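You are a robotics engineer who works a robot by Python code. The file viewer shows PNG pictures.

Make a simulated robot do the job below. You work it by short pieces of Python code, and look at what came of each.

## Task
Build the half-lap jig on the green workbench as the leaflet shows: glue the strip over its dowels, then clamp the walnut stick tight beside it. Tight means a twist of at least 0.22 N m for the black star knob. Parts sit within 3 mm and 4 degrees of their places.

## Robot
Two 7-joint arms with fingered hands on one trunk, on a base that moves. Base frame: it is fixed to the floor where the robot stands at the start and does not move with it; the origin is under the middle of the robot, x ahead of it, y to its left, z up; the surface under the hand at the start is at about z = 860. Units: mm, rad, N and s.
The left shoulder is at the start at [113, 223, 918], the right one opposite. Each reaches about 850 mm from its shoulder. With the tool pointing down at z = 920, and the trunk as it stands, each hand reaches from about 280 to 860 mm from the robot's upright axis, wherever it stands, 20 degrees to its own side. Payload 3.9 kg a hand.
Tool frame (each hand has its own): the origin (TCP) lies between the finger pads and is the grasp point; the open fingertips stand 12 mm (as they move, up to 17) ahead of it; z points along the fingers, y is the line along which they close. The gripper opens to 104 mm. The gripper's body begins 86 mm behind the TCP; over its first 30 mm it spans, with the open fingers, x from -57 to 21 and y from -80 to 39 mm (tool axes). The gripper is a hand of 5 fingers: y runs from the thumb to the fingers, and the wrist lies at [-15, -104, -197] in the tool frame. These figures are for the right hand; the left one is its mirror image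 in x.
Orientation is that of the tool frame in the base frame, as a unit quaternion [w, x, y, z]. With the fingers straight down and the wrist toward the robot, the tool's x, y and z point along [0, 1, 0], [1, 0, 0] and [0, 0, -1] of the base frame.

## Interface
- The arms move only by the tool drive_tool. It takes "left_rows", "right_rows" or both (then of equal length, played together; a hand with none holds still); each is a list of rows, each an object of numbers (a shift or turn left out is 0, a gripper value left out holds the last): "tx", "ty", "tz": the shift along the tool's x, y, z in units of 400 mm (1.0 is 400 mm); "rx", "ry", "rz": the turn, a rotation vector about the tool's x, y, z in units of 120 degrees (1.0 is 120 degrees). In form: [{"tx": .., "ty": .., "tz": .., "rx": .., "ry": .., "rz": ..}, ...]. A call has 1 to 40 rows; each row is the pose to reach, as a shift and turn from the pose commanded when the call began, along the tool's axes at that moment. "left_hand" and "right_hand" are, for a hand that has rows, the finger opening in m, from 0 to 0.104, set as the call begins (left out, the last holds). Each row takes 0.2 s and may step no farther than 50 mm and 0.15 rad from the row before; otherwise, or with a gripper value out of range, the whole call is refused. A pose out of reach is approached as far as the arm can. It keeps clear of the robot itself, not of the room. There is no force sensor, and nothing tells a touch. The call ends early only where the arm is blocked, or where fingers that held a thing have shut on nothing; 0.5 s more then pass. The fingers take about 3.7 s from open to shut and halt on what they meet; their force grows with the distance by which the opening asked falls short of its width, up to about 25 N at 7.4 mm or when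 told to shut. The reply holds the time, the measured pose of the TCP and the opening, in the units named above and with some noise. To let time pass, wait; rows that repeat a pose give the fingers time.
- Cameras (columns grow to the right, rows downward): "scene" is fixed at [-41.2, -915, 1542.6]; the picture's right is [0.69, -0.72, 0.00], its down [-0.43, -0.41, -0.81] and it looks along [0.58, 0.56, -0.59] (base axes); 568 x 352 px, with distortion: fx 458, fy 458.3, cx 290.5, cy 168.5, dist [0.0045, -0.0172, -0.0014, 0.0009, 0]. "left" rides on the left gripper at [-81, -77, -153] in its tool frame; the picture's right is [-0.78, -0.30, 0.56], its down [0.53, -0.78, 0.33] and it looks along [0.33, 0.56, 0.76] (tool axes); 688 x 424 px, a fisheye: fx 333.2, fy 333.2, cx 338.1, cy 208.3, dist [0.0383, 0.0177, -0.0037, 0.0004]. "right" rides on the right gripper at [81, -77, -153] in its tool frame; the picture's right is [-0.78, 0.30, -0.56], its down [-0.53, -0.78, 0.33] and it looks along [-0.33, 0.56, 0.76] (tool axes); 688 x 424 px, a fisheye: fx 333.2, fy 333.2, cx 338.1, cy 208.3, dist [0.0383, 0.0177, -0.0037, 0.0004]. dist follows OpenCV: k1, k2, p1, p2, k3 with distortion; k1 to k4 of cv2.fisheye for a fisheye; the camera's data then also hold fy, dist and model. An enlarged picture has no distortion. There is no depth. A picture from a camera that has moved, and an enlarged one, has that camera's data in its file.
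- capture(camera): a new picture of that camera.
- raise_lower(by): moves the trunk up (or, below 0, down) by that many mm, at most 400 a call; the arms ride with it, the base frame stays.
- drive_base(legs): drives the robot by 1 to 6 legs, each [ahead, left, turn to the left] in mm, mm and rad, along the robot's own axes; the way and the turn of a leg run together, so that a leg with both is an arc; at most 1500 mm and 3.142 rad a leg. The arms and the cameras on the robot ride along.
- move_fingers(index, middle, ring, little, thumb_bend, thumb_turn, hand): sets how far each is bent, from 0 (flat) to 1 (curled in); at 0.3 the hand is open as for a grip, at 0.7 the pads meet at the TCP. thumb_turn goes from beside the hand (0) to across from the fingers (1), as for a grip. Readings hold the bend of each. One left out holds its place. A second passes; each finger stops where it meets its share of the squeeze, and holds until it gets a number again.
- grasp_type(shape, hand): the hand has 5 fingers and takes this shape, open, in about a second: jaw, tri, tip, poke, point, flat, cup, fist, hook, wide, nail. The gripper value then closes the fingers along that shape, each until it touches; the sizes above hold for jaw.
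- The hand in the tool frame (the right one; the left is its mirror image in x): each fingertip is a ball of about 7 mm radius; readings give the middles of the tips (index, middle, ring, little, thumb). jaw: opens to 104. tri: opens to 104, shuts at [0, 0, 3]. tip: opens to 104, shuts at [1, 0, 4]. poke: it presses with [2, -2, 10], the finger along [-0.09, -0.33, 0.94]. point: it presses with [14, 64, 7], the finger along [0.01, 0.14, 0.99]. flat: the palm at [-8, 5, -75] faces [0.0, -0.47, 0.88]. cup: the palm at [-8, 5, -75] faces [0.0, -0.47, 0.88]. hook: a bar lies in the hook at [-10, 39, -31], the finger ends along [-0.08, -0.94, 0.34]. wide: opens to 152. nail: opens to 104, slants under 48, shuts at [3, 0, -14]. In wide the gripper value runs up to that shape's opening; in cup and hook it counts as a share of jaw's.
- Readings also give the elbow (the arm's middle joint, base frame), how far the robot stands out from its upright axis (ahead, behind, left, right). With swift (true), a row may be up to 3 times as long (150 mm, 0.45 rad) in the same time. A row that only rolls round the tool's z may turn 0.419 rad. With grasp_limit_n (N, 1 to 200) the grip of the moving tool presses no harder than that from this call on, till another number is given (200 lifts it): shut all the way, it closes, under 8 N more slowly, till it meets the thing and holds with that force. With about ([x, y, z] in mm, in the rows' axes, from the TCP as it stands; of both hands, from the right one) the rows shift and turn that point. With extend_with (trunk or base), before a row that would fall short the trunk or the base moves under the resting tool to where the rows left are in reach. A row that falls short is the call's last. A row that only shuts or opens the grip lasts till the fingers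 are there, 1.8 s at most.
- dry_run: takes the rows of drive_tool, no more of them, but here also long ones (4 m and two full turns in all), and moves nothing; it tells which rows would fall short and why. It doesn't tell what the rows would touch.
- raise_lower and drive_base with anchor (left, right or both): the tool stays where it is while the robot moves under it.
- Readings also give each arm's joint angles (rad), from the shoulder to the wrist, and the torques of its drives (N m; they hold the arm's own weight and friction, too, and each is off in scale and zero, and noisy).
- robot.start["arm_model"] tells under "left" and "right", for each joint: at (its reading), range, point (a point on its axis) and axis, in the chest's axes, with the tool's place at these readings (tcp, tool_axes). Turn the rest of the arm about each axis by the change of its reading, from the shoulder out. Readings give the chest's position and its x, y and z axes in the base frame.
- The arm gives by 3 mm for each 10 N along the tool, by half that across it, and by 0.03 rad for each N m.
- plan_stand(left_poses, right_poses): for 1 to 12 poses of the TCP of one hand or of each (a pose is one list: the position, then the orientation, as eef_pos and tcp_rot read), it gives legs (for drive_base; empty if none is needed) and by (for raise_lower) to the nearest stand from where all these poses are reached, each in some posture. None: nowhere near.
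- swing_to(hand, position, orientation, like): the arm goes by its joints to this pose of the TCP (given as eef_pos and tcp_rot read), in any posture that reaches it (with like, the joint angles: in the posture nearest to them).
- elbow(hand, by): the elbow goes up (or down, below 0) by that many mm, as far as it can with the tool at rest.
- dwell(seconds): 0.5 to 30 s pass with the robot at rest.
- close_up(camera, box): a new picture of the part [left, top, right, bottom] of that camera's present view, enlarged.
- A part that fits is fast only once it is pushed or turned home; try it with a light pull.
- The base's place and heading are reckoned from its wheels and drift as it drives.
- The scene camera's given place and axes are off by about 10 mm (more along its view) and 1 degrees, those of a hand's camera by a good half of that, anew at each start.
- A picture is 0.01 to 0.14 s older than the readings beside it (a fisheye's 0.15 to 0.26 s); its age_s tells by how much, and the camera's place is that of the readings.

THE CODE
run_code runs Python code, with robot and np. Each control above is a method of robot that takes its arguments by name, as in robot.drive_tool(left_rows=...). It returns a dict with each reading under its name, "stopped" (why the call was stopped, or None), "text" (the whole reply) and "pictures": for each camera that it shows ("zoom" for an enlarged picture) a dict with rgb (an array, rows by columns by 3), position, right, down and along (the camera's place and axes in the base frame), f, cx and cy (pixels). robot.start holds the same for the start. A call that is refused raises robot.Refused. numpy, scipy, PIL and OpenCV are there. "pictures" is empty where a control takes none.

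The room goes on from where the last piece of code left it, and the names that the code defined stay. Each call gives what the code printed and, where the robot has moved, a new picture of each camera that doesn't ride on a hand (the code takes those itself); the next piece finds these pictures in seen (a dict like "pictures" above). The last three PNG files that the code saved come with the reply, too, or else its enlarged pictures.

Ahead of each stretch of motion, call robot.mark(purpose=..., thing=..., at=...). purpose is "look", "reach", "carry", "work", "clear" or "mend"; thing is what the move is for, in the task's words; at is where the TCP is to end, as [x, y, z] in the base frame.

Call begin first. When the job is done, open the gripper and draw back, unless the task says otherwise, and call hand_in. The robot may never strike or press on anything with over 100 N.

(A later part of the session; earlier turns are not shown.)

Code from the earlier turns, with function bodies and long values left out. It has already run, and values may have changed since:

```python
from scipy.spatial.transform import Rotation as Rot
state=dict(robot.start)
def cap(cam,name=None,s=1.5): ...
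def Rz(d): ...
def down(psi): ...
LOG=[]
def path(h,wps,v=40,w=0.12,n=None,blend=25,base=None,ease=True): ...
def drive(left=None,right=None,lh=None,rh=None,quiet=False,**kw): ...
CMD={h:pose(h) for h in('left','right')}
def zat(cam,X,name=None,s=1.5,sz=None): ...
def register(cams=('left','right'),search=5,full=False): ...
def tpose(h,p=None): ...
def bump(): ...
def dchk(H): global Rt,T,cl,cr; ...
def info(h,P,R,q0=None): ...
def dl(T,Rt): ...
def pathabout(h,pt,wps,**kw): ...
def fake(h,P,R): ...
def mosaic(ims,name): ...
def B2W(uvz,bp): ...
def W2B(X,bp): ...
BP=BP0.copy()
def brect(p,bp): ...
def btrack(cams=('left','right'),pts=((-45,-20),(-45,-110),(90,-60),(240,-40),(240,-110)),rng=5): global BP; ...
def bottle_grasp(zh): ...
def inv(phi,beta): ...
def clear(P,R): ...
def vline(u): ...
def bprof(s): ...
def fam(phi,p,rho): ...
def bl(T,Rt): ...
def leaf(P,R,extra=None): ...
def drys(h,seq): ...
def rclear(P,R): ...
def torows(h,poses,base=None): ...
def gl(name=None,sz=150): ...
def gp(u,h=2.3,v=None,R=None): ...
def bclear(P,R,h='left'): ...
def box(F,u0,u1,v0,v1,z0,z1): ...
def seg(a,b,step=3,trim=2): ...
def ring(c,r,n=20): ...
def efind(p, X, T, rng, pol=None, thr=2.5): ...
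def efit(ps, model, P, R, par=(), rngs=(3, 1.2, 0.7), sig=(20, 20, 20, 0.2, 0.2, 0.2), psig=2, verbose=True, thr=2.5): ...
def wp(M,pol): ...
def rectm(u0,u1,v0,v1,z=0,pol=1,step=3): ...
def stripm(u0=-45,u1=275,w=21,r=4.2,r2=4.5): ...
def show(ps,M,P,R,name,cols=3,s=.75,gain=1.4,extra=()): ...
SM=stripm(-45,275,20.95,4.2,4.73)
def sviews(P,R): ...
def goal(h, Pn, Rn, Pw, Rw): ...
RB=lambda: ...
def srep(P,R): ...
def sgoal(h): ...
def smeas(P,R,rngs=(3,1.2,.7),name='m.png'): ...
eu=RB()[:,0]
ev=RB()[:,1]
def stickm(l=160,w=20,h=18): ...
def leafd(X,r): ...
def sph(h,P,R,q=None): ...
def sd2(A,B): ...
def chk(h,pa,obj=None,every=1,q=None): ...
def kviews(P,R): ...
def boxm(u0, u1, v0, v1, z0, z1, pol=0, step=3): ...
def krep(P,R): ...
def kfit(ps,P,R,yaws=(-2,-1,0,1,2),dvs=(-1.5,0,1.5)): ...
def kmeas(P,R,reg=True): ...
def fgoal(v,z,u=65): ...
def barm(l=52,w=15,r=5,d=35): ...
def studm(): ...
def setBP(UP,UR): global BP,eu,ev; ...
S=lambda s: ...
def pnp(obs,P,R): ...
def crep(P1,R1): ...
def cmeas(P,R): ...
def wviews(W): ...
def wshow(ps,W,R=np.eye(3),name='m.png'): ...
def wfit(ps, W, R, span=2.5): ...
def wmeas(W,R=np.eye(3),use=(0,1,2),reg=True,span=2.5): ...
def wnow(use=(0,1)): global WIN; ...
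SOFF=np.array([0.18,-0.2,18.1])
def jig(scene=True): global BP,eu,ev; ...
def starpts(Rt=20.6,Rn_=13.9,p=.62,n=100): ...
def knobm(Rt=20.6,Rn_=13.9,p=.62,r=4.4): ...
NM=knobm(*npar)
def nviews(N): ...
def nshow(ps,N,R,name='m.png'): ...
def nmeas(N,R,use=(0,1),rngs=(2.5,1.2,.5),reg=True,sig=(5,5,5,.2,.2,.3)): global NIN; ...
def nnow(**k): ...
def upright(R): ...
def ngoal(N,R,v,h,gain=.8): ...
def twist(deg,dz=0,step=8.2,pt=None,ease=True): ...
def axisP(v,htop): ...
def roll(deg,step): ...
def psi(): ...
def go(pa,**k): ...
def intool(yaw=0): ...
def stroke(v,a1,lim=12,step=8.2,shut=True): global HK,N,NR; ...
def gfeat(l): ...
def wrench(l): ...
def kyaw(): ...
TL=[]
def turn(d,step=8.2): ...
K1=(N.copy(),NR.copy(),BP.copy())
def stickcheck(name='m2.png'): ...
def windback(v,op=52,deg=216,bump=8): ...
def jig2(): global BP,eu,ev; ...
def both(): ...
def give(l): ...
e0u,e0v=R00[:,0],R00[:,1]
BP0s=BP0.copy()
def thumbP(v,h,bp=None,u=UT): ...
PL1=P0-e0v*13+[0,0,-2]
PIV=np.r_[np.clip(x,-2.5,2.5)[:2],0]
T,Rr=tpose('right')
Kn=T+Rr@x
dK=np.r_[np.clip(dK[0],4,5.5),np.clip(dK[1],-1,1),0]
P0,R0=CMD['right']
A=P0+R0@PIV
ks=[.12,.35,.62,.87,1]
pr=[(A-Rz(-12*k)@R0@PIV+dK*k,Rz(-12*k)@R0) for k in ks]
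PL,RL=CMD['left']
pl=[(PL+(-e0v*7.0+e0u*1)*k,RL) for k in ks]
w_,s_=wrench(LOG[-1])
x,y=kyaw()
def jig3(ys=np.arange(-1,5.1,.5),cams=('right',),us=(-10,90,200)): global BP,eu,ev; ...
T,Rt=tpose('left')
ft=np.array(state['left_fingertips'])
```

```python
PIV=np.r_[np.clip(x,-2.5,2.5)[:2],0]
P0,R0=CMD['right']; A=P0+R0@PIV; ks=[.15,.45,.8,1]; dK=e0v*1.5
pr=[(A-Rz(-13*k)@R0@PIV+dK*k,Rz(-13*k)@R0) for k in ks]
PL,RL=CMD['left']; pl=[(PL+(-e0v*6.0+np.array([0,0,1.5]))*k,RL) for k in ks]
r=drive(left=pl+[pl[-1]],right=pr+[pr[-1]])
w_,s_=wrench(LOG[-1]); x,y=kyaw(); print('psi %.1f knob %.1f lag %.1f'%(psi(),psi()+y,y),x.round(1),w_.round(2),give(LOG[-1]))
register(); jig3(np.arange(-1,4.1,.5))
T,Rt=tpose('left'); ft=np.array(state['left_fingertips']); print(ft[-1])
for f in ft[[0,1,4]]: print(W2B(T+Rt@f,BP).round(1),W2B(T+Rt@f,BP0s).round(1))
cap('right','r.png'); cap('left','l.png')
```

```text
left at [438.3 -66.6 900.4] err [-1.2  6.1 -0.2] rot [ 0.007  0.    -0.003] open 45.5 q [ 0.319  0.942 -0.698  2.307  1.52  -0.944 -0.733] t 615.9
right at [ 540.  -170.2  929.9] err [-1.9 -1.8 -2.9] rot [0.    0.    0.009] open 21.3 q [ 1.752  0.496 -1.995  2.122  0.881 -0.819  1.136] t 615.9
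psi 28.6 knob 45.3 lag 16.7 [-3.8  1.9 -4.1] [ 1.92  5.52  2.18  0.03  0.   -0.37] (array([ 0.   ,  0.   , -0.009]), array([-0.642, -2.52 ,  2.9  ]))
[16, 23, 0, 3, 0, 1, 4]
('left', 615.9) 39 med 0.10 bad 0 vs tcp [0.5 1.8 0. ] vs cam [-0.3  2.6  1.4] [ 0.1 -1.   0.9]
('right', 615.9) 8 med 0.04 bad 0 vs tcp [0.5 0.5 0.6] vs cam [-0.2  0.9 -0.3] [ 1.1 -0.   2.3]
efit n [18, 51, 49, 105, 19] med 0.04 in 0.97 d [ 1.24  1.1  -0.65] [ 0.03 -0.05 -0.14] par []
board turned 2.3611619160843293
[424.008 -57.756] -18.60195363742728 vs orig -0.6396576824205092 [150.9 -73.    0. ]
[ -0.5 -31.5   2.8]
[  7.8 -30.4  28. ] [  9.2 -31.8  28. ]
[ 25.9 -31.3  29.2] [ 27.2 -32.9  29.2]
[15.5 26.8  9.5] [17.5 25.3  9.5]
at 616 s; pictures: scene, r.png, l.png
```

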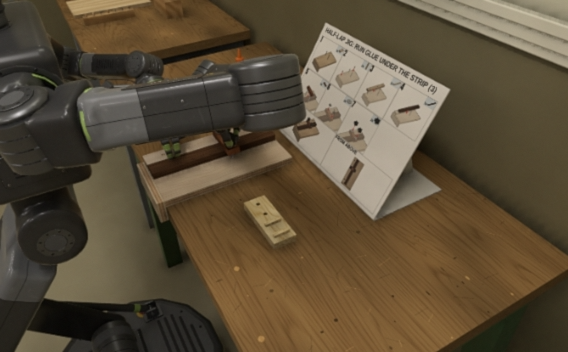

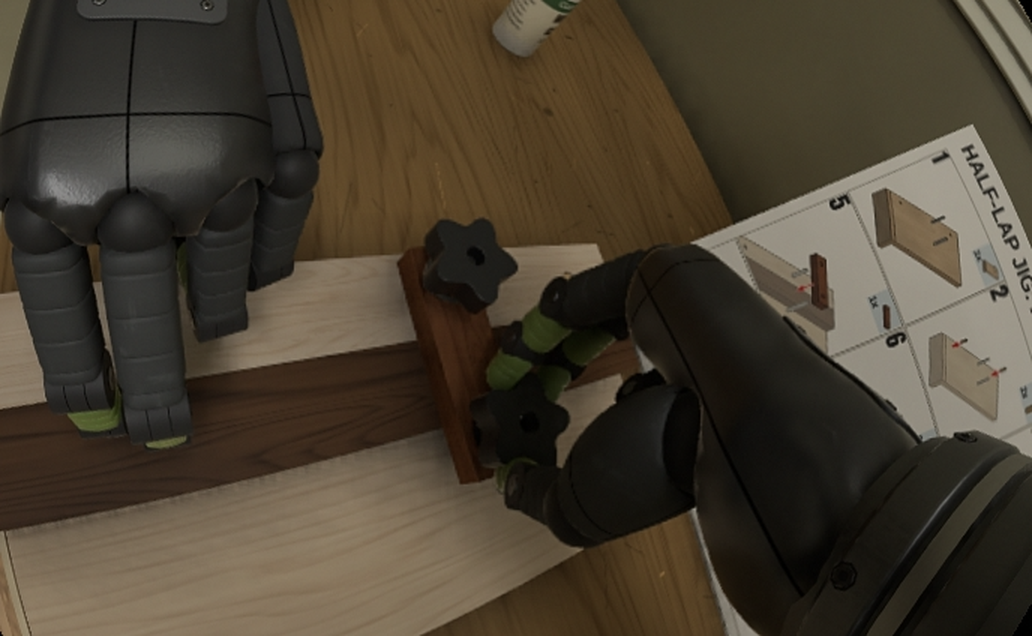

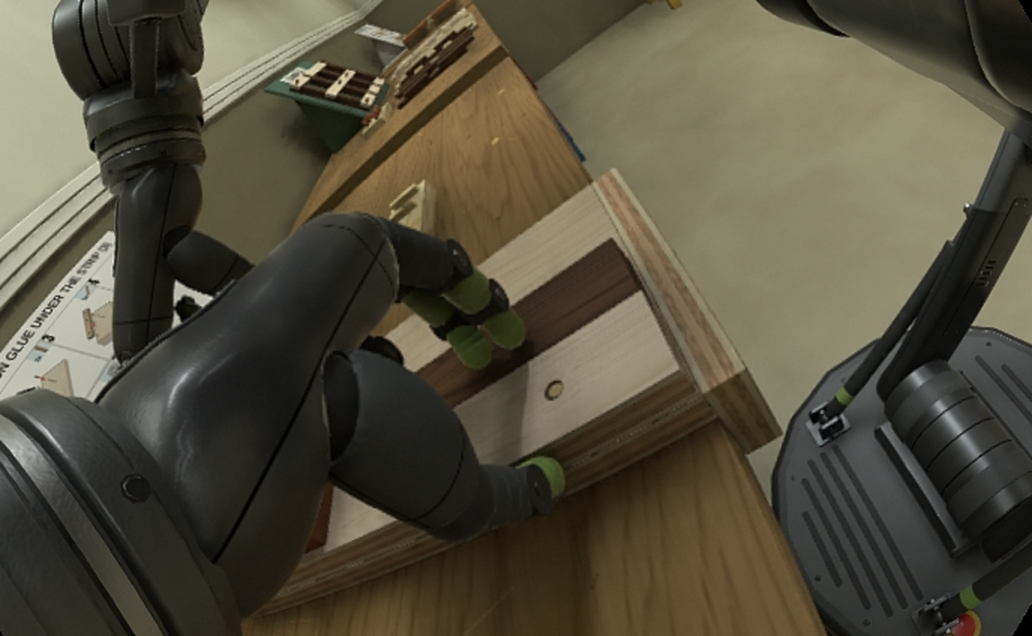

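```python
PIV=np.r_[np.clip(x,-3,3)[:2],0]
P0,R0=CMD['right']; A=P0+R0@PIV; ks=[.25,.7,1]; dK=e0v*2.0
pr=[(A-Rz(-15*k)@R0@PIV+dK*k,Rz(-15*k)@R0) for k in ks]
r=drive(right=pr+[pr[-1]])
w_,s_=wrench(LOG[-1]); x,y=kyaw(); print('psi %.1f knob %.1f lag %.1f'%(psi(),psi()+y,y),x.round(1),w_.round(2),give(LOG[-1]))
register(); jig3(np.arange(-3,3.1,.5),us=(70,110,200))
print(state['left_fingertips'][-1],state['right_fingertips'])
cap('right','r.png'); cap('left','l.png')
```

```text
right at [ 541.2 -171.   930.3] err [-1.9 -5.2 -2.5] rot [-0.004  0.001  0.017] open 21.4 q [ 1.698  0.445 -1.934  2.15   0.796 -1.063  1.421] t 616.9
psi 13.6 knob 29.1 lag 15.5 [-3.7  1.9 -4.2] [ 3.07  9.06  1.64  0.01  0.   -0.55] (array([ 0.002, -0.004, -0.017]), array([-4.642, -3.044,  2.5  ]))
[10, 18, 0, 0, 2, 1, 1]
('left', 616.9) 28 med 0.09 bad 0 vs tcp [ 0.6  1.  -0.2] vs cam [-0.2  2.   1.3] [-1.6 -0.8  1.6]
('right', 616.9) 4 med 0.06 bad 0 vs tcp [0.9 2.6 0.7] vs cam [-0.5 -0.4  0.3] [-2.2 -0.6 10. ]
efit n [38, 47, 99, 110, 7] med 0.04 in 0.99 d [ 0.6   0.52 -0.65] [ 0.05 -0.07  0.15] par []
board turned 0.648277106868184
[423.746 -58.501] -17.953676530559097 vs orig 0.008619424447674736 [151.7 -72.1   0. ]
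[-0.5, -31.5, 2.8] [[11.3, 19.0, 3.0], [-10.7, 20.0, 3.6], [-25.1, -4.0, -66.3], [-36.7, -6.2, -69.7], [-7.2, -17.9, 2.1]]
at 617 s; pictures: scene, r.png, l.png
```

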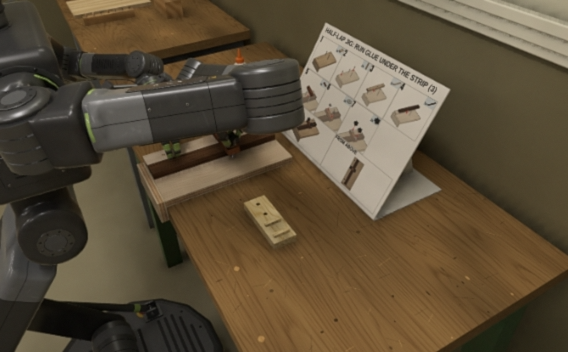

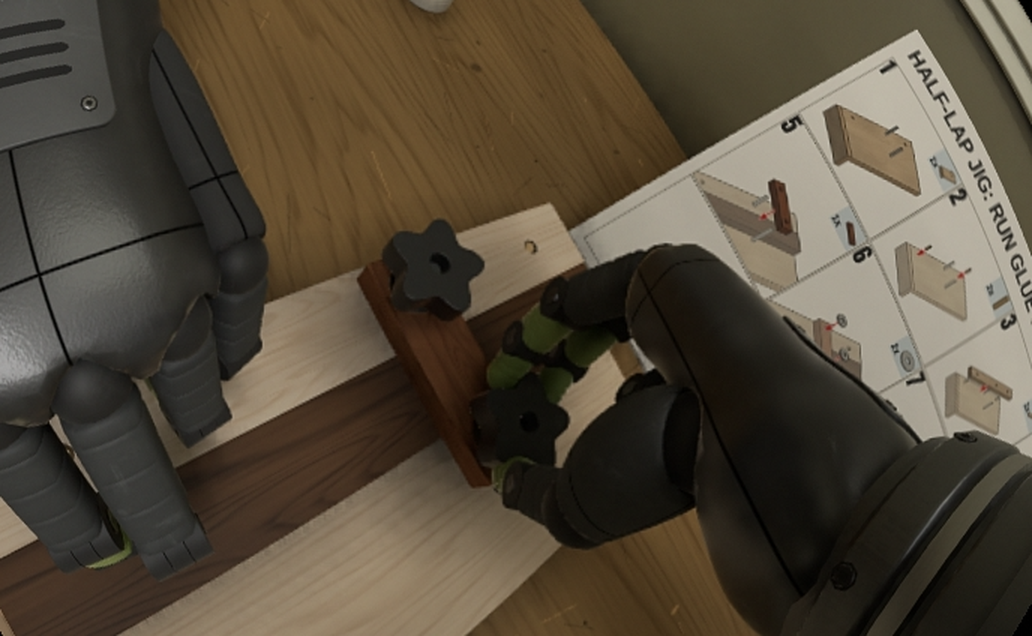

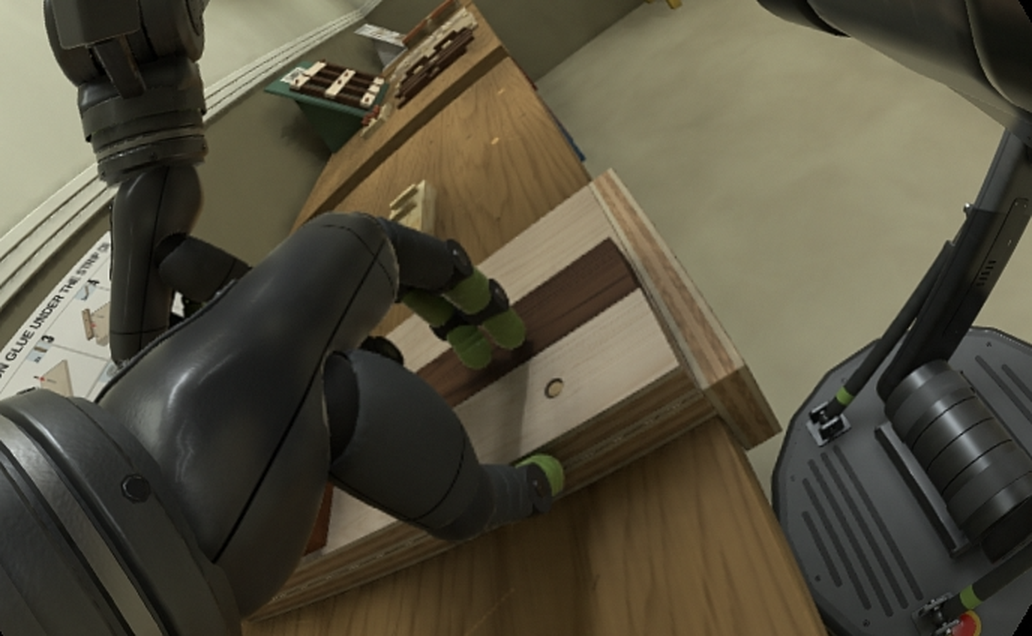

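```python
for t,p_,y_,w_ in TL: print(t,round(p_),round(p_+y_,1),round(y_,1),w_[:3].round(1),round(w_[5],2))
print()
seen_t=set()
for l in LOG:
    if l['time_s']>500 and l['time_s'] not in seen_t and l['right_opening']<35:
        seen_t.add(l['time_s']); R=l['cmd']['right'][1]; ps_=(np.degrees(np.arctan2(R[1,1],R[0,1]))+100)%360-100
        w_,s_=wrench(l); g=give(l); print(l['time_s'],'psi %.0f'%ps_,np.round(l['right_eef_pos'],1),'op',l['right_opening'],'F',w_[:3].round(1),'Mz %.2f'%w_[5],'give %.3f'%g[0][2])
```

```text
442.4 67 65.2 -1.8 [-0.3  1.1 -0.1] -0.09
443.5 43 42.5 -0.5 [ 0.5 -1.1  1.2] 0.01
444.7 19 16.9 -2.1 [ 0.5 -0.3  0.1] 0.03
445.8 -5 -7.0 -1.9 [-1.   2.1  0.1] -0.17
446.7 -29 -29.1 -0.1 [-2.   2.3 -0.2] -0.14
448.1 -47 -43.0 4.0 [-0.2  0.4  4. ] -0.12
456.4 82 90.6 9.1 [ 2.5  2.6 -0.5] -0.22
457.3 68 78.4 10.9 [2.3 0.6 1.2] -0.23
458.4 54 67.0 13.5 [ 3.1 -1.8  1.6] -0.3
459.2 40 54.7 15.2 [ 2.7 -4.2  1.6] -0.47
460.2 32 46.8 14.3 [ 3.1 -3.1  1.8] -0.52
461.1 26 39.7 14.2 [ 4.5 -0.4  0.8] -0.66
462.0 18 33.5 15.0 [ 3.5 -1.   1.5] -0.7
578.4 4 13.2 9.1 [ 3.4 -2.   0.9] -0.26
601.0 -16 -4.9 11.1 [ 3.1 -2.8  1.6] -0.32
603.5 -28 -20.1 7.9 [ 5.7 -1.6  0.6] -0.51

501.4 psi 172 [ 541.  -173.4  937. ] op 29.9 F [-1.2  0.4  1.3] Mz 0.01 give -0.000
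507.9 psi -46 [ 538.8 -170.8  935.4] op 29.9 F [-3.1 -0.5  0.6] Mz -0.03 give -0.001
516.0 psi 170 [ 540.8 -174.2  936.3] op 26.3 F [0.7 0.6 0.7] Mz -0.06 give -0.002
522.1 psi -46 [ 540.3 -170.4  935.4] op 25.3 F [-0.4  3.4 -0.2] Mz -0.07 give 0.002
530.3 psi 169 [ 540.  -174.6  933.9] op 25.5 F [ 2.3 -0.2  1.7] Mz -0.09 give 0.001
536.5 psi -46 [ 543.3 -172.4  934.3] op 24.0 F [1.9 1.3 3.8] Mz -0.07 give 0.001
544.7 psi 170 [ 541.7 -173.6  934.2] op 24.0 F [1.2 0.4 0.8] Mz 0.01 give 0.001
550.8 psi -46 [ 542.4 -171.4  934.4] op 23.9 F [-1.9  0.3  0.5] Mz -0.09 give -0.001
559.0 psi 169 [ 540.1 -174.2  933.8] op 28.6 F [0.3 0.3 0.9] Mz -0.00 give 0.000
565.1 psi -46 [ 543.8 -170.5  932.9] op 25.2 F [1.4 3.5 0.5] Mz -0.10 give 0.005
573.2 psi 169 [ 543.3 -171.7  934.2] op 27.2 F [0.5 1.  1. ] Mz -0.08 give 0.001
578.4 psi 4 [ 538.2 -170.1  932.7] op 22.5 F [ 3.4 -2.   0.9] Mz -0.26 give -0.008
601.0 psi -16 [ 537.8 -169.9  932.2] op 22.6 F [ 3.1 -2.8  1.6] Mz -0.32 give -0.008
603.5 psi -28 [ 539.1 -169.6  932.7] op 22.5 F [ 5.7 -1.6  0.6] Mz -0.51 give -0.016
612.6 psi 54 [ 537.8 -170.4  931.5] op 27.6 F [ 0.6  0.4 -1. ] Mz -0.08 give 0.001
614.3 psi 42 [ 537.9 -170.1  930.6] op 22.1 F [ 4.7 -0.4  4.3] Mz -0.18 give -0.014
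615.9 psi 29 [ 540.  -170.2  929.9] op 21.3 F [1.9 5.5 2.2] Mz -0.37 give -0.009
616.9 psi 14 [ 541.2 -171.   930.3] op 21.4 F [3.1 9.1 1.6] Mz -0.55 give -0.017
at 617 s; pictures: none, as the robot has not moved
```

```python
PR,RR=CMD['right']; PR1=PR+[-1.9,-4.0,0]
PL,RL=CMD['left']
outR=path('right',[(PR1+[0,0,45],RR),(np.array([470,-250,1045]),down(25))],n=9,blend=20,base=(PR1,RR))
outL=path('left',[(PL+e0v*10+[0,0,40],RL),(np.array([450,90,1030]),Rz(25)@RL)],n=9,blend=20)
chk('right',outR); chk('left',outL)
print([round(np.linalg.norm(a[0]-b[0])) for a,b in zip(outL,outL[1:])])
print(robot.dry_run(left_rows=torows('left',outL),right_rows=torows('right',outR))['text'][:600])
```

```text
0 [ 541. -170.  939.] q [ 1.7   0.46 -1.91  2.16  0.82 -1.08  1.42] e 0.0 elb 1226 | bot 286 arm 429 leaf 143 other 53 stud 12
1 [ 541. -170.  959.] q [ 1.73  0.47 -1.87  2.17  0.88 -1.1   1.39] e 0.0 elb 1237 | bot 288 arm 435 leaf 153 other 55 stud 25
2 [ 536. -175.  979.] q [ 1.77  0.5  -1.84  2.2   0.94 -1.11  1.35] e 0.0 elb 1247 | bot 298 arm 449 leaf 165 other 64 stud 40
3 [ 525. -188.  993.] q [ 1.8   0.57 -1.82  2.25  0.99 -1.09  1.28] e 0.0 elb 1254 | bot 318 arm 471 leaf 178 other 78 stud 52
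4 [ 512. -203. 1006.] q [ 1.82  0.65 -1.81  2.3   1.04 -1.07  1.2 ] e 0.0 elb 1259 | bot 340 arm 495 leaf 191 other 91 stud 68
5 [ 498. -218. 1018.] q [ 1.85  0.74 -1.79  2.34  1.11 -1.05  1.1 ] e 0.0 elb 1262 | bot 362 arm 519 leaf 204 other 102 stud 87
6 [ 485. -233. 1031.] q [ 1.88  0.83 -1.77  2.38  1.18 -1.03  1.  ] e 0.0 elb 1264 | bot 385 arm 543 leaf 217 other 116 stud 108
7 [ 474. -246. 1041.] q [ 1.9   0.9  -1.75  2.4   1.25 -1.02  0.9 ] e 0.0 elb 1264 | bot 404 arm 562 leaf 228 other 130 stud 126
8 [ 470. -250. 1045.] q [ 1.9   0.93 -1.73  2.41  1.28 -1.03  0.87] e 0.0 elb 1263 | bot 410 arm 569 leaf 232 other 135 stud 132
0 [440. -71. 909.] q [ 0.34  0.93 -0.7   2.31  1.52 -0.95 -0.7 ] e 0.0 elb 1007 | bot 237 arm 251 leaf 255 other 49 stud 81
1 [442. -63. 932.] q [ 0.37  0.96 -0.66  2.35  1.57 -0.98 -0.67] e 0.0 elb 1019 | bot 244 arm 258 leaf 263 other 40 stud 84
2 [444. -44. 952.] q [ 0.34  1.07 -0.58  2.42  1.62 -0.93 -0.63] e 0.0 elb 1045 | bot 259 arm 273 leaf 273 other 45 stud 93
3 [445. -17. 967.] q [ 0.23  1.24 -0.46  2.48  1.7  -0.81 -0.63] e 0.0 elb 1089 | bot 278 arm 292 leaf 286 other 65 stud 109
4 [446.   9. 983.] q [ 1.12  1.54 -1.42  2.49  2.01 -0.54 -0.84] e 8.1 elb 1188 | bot 299 arm 305 leaf 301 other 76 stud 131
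5 [447.  35. 998.] q [ 2.38  1.77 -2.55  2.49  2.   -0.75 -0.81] e 16.0 elb 1148 | bot 303 arm 321 leaf 320 other 90 stud 157
6 [ 449.   61. 1013.] q [ 2.66  2.13 -2.55  2.49  1.91 -1.16 -0.67] e 20.5 elb 1046 | bot 300 arm 343 leaf 340 other 110 stud 186
7 [ 450.   83. 1026.] q [ 2.8   2.34 -2.44  2.49  1.89 -1.44 -0.58] e 21.5 elb 988 | bot 300 arm 366 leaf 358 other 128 stud 210
8 [ 450.   90. 1030.] q [ 2.87  2.42 -2.4   2.49  1.89 -1.55 -0.54] e 21.2 elb 967 | bot 300 arm 374 leaf 365 other 135 stud 219
[24, 28, 30, 30, 30, 30, 25, 8]
left hand would fall short: row 5, 6, 7, 8, 9 (row 5: joint 4 at its end (1 is at the shoulder); short by 10.0 mm and 0.035 rad; the last pose is in reach with the trunk moved by -150.0 mm; with extend_with the robot looks for a place from which the rows are in reach)
left fingertips at the last pose, as now bent (base frame): [[444.0, 63.0, 1037.0], [461.0, 65.0, 1038.0], [470.0, 121.0, 1080.0], [481.0, 125.0, 1087.0], [445.0, 120.0, 1018.0]]
right fingertips at the last pose, as now bent (base frame): [[482.0, -234.0, 1041.0], [492.0, -251.0, 1041.0], [477.0, -275.0, 1110.0], [480.0, -286.0,
at 617 s; pictures: scene
```

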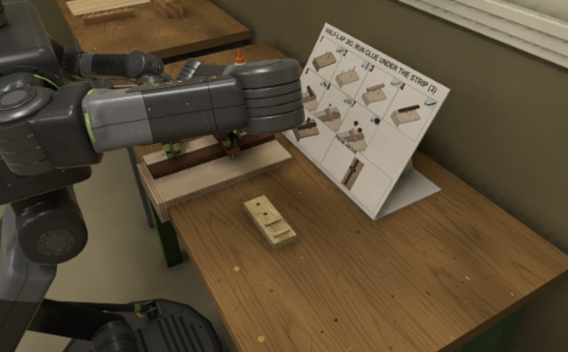

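```python
outL=path('left',[(PL+e0v*12+[4,0,35],RL),(np.array([535,70,1000]),Rz(10)@RL)],n=9,blend=20)
chk('left',outL)
print([round(np.linalg.norm(a[0]-b[0])) for a,b in zip(outL,outL[1:])])
print(robot.dry_run(left_rows=torows('left',outL),right_rows=torows('right',outR))['text'][:300])
```

```text
0 [441. -70. 908.] q [ 0.34  0.93 -0.7   2.31  1.52 -0.95 -0.71] e 0.0 elb 1007 | bot 236 arm 250 leaf 254 other 49 stud 80
1 [447. -62. 929.] q [ 0.37  0.96 -0.65  2.33  1.59 -0.98 -0.69] e 0.0 elb 1019 | bot 238 arm 252 leaf 258 other 45 stud 79
2 [459. -43. 944.] q [ 0.36  1.04 -0.59  2.34  1.68 -0.97 -0.72] e 0.0 elb 1039 | bot 237 arm 251 leaf 257 other 54 stud 77
3 [474. -21. 955.] q [ 0.33  1.13 -0.51  2.33  1.79 -0.95 -0.78] e 0.0 elb 1062 | bot 235 arm 249 leaf 256 other 72 stud 81
4 [489.   1. 966.] q [ 0.27  1.22 -0.42  2.31  1.91 -0.93 -0.86] e 0.0 elb 1087 | bot 235 arm 249 leaf 258 other 86 stud 95
5 [504.  23. 977.] q [ 0.2   1.31 -0.33  2.27  2.03 -0.92 -0.94] e 0.0 elb 1114 | bot 237 arm 252 leaf 263 other 101 stud 114
6 [519.  46. 988.] q [ 0.1   1.42 -0.22  2.24  2.18 -0.89 -1.05] e 0.0 elb 1147 | bot 231 arm 257 leaf 271 other 119 stud 137
7 [531.  64. 997.] q [-0.06  1.59 -0.12  2.2   2.4  -0.81 -1.24] e 0.0 elb 1201 | bot 222 arm 264 leaf 279 other 137 stud 158
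8 [ 535.   70. 1000.] q [-0.04  1.67 -0.18  2.18  2.51 -0.78 -1.33] e 0.0 elb 1225 | bot 218 arm 266 leaf 282 other 143 stud 165
[23, 27, 29, 29, 29, 29, 24, 8]
every row is in reach
left fingertips at the last pose, as now bent (base frame): [[521.0, 45.0, 1007.0], [538.0, 42.0, 1008.0], [562.0, 94.0, 1050.0], [573.0, 96.0, 1057.0], [537.0, 100.0, 988.0]]
right fingertips at the last pose, as now bent (base frame): [[482.0, -234.0, 1041.0], [492.0, -251.0,
at 617 s; pictures: scene
```

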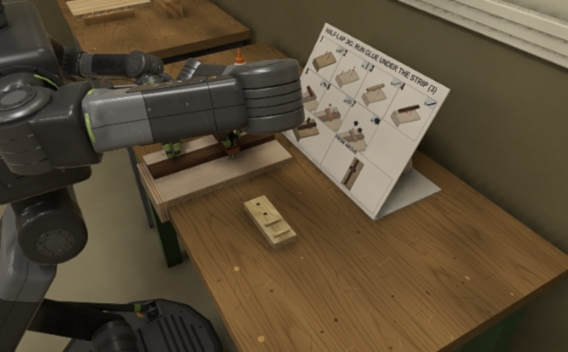

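```python
outL=path('left',[(PL+e0v*12+[4,0,35],RL),(np.array([555,75,990]),Rz(10)@RL)],n=9,blend=20)
robot.mark(purpose='clear',thing='black star knob 2 and the finished jig',at=[470,-250,1045])
r=drive(right=[(PR+(PR1-PR)*k,RR) for k in(.6,1,1,1)],rh=56)
print(state['right_opening'],state['right_fingertips'])
if not r['stopped'] and state['right_opening']>42:
    r=drive(left=outL,right=outR,lh=60,rh=60)
cap('scene','s.png',2); cap('left','l.png'); cap('right','r.png')
```

```text
right at [ 541.5 -170.3  930.5] err [ 0.3 -0.5 -2.3] rot [-0.003 -0.     0.002] open 56.5 q [ 1.698  0.445 -1.939  2.154  0.789 -1.072  1.442] t 618.9
56.5 [[8.3, 36.4, 4.5], [-7.1, 34.0, 4.2], [-24.5, -7.4, -56.2], [-36.8, -7.9, -61.7], [0.0, -37.0, 1.7]]
left at [552.1  75.4 991.7] err [-2.9  0.4  1.7] rot [-0.002 -0.001 -0.003] open 59.5 q [ 0.002  1.492 -0.131  2.103  2.337 -0.932 -1.216] t 621.2
right at [ 470.6 -250.4 1045.3] err [ 0.6 -0.4  0.3] rot [-0.002 -0.003  0.001] open 57.4 q [ 2.039  0.901 -1.878  2.414  1.286 -0.946  0.906] t 621.2
at 621 s; pictures: scene, s.png, l.png, r.png
```

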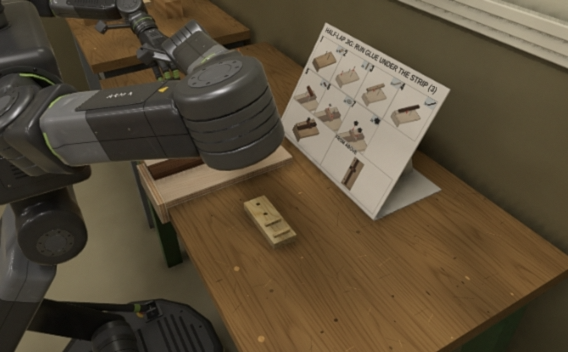

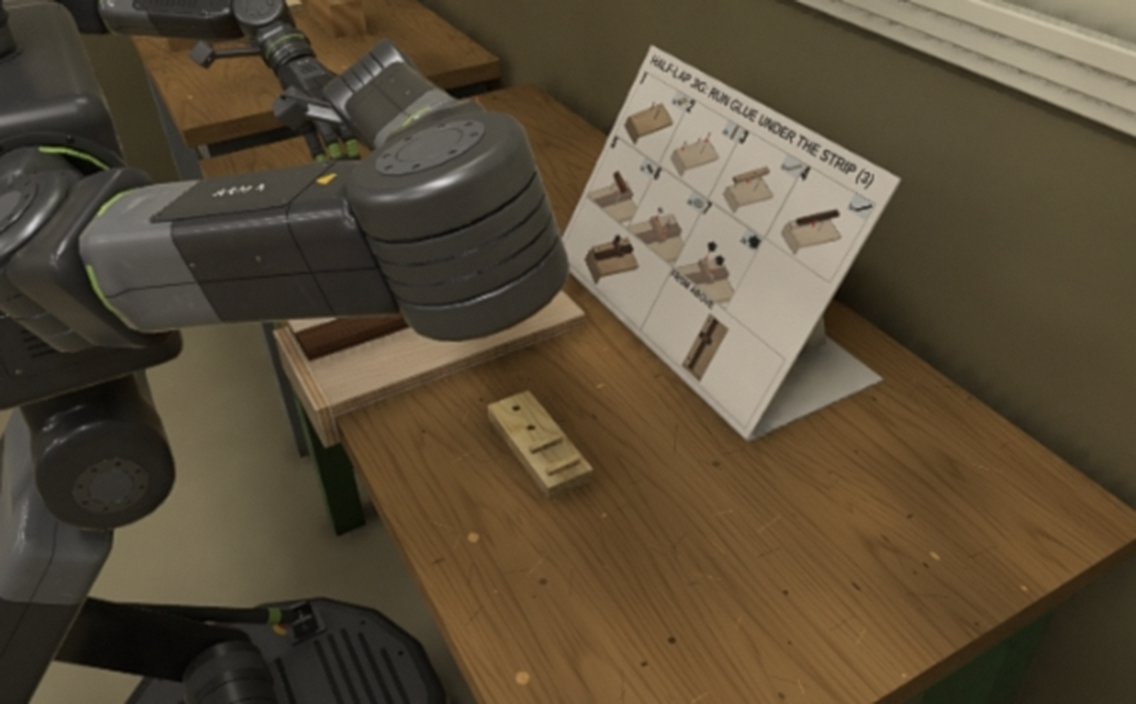

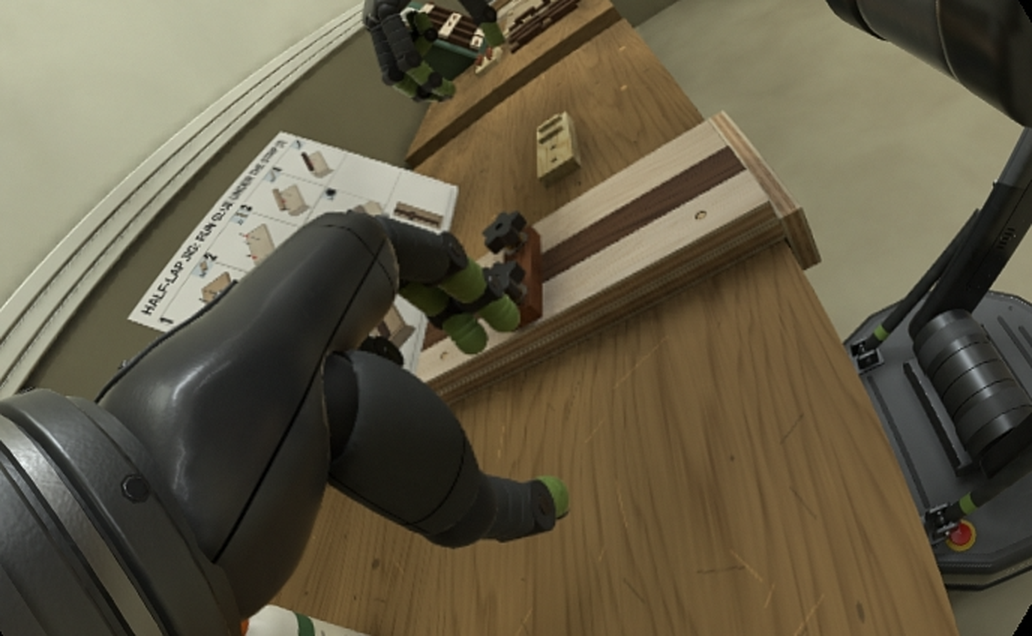

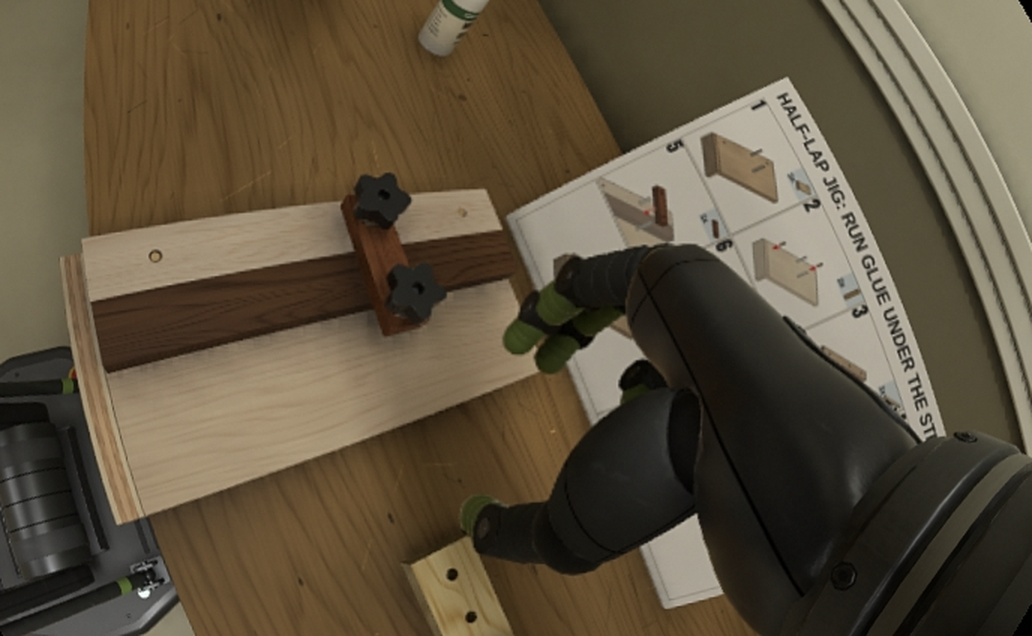

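```python
register(); jig3(np.arange(-2,2.1,.5),cams=('right','left'),us=(-10,90,220))
for v,y in((0,34.5+np.degrees(BP[2]-K1[2][2])),(-70,29.1)):
    X=B2W([150,v,58],BP); ps=[zat('right',X,sz=110),zat('left',X,sz=110)]
    a,b,_=efit(ps,lambda:NM,X,Rz(y),sig=(3,3,3,1e-4,1e-4,.1),rngs=(2,1,.5),thr=.8,verbose=False)
    print(v,W2B(a,BP).round(2),'yaw %.1f expected %.1f'%(Rot.from_matrix(b).as_euler('ZYX',True)[0],y))
zat('right',B2W([150,-35,36],BP),'a.png',sz=140); zat('right',B2W([-10,-30,18],BP),'b.png',sz=140); zat('right',B2W([240,-30,18],BP),'c.png',sz=110)
```

```text
[11, 27, 3, 3, 2, 10, 3, 6, 1, 1, 2]
('left', 621.2) 46 med 0.09 bad 0 vs tcp [ 0.4  1.3 -0.3] vs cam [-1.1  0.9 -0. ] [0.3 0.7 1.2]
('right', 621.2) 23 med 0.06 bad 1 vs tcp [-0.9  1.4 -0.5] vs cam [-1.3  0.   0.1] [0.8 0.2 0.1]
efit n [105, 89, 105, 116, 136, 114, 26, 3] med 0.04 in 0.95 d [0.55 0.06 0.25] [0.01 0.04 0.06] par []
board turned 0.5610179477208239
[420.953 -62.058] -17.392658582838273 vs orig 0.5696373721684986 [150.8 -74.9   0. ]
0 [149.82   0.13  57.9 ] yaw 37.3 expected 37.1
-70 [149.93 -69.92  58.04] yaw 30.6 expected 29.1
at 621 s; pictures: a.png, b.png, c.png
```

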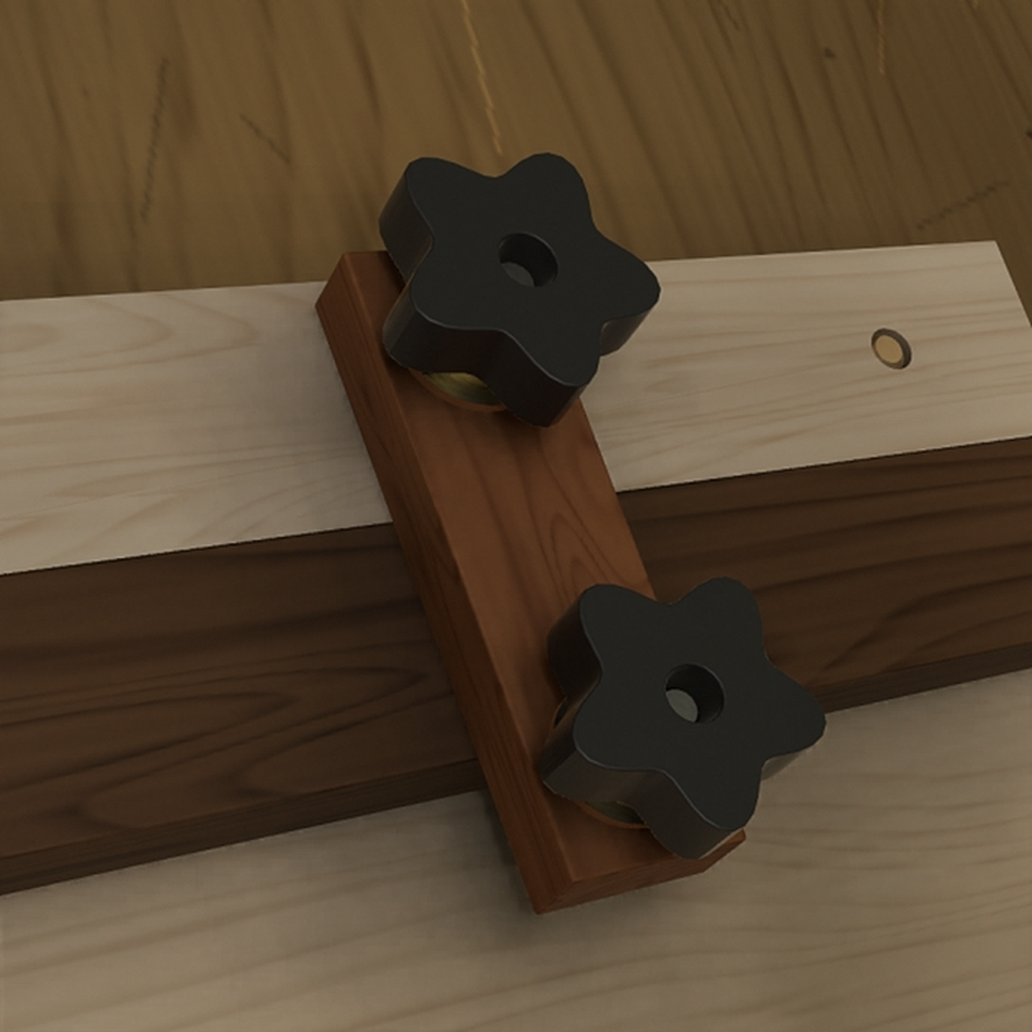

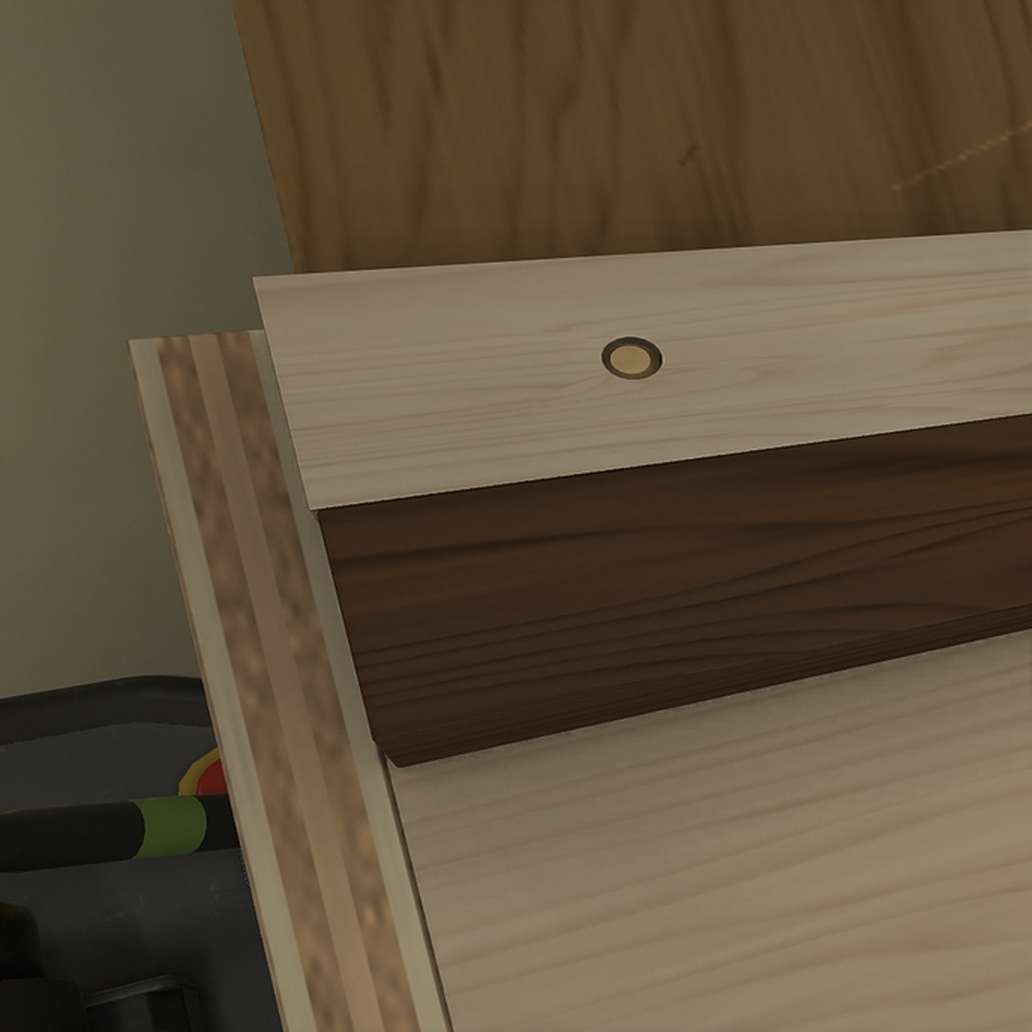

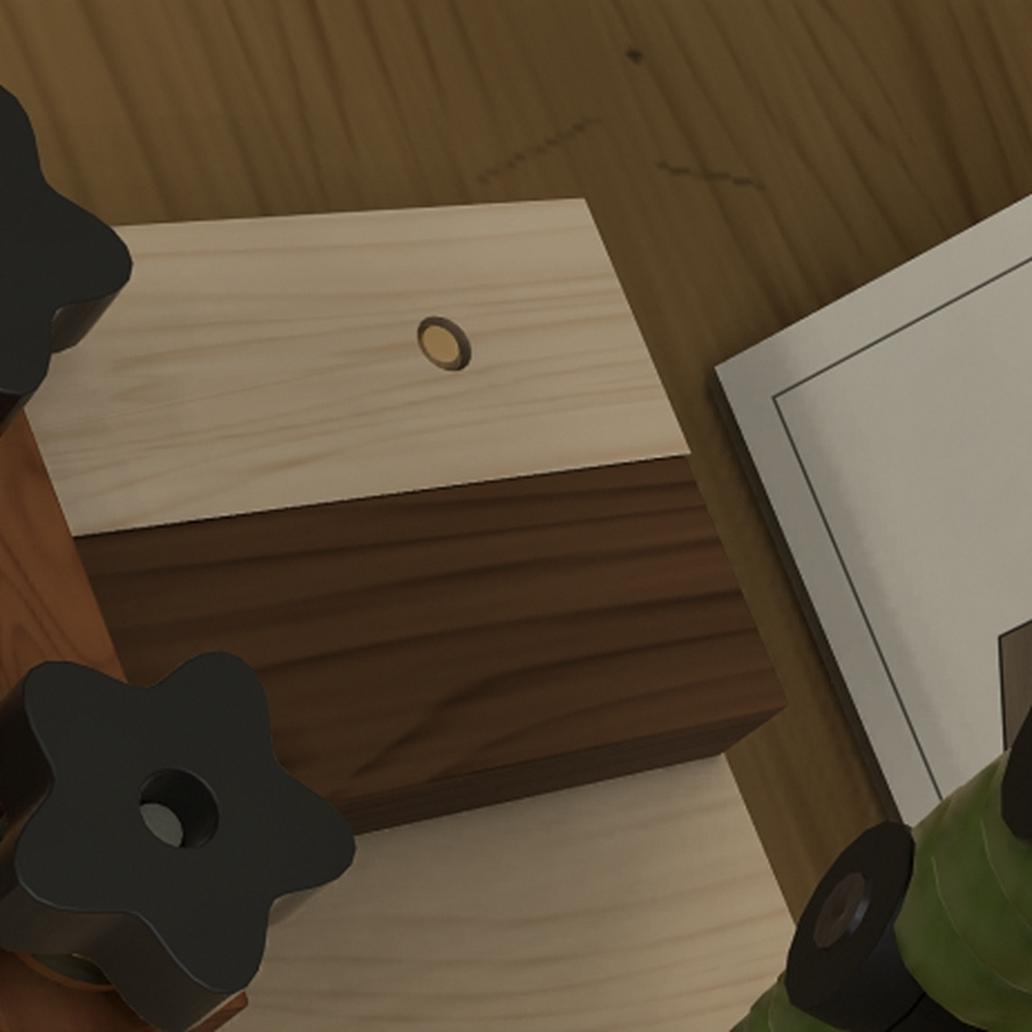

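Request:
hand_in()

```text
Handed in.
```

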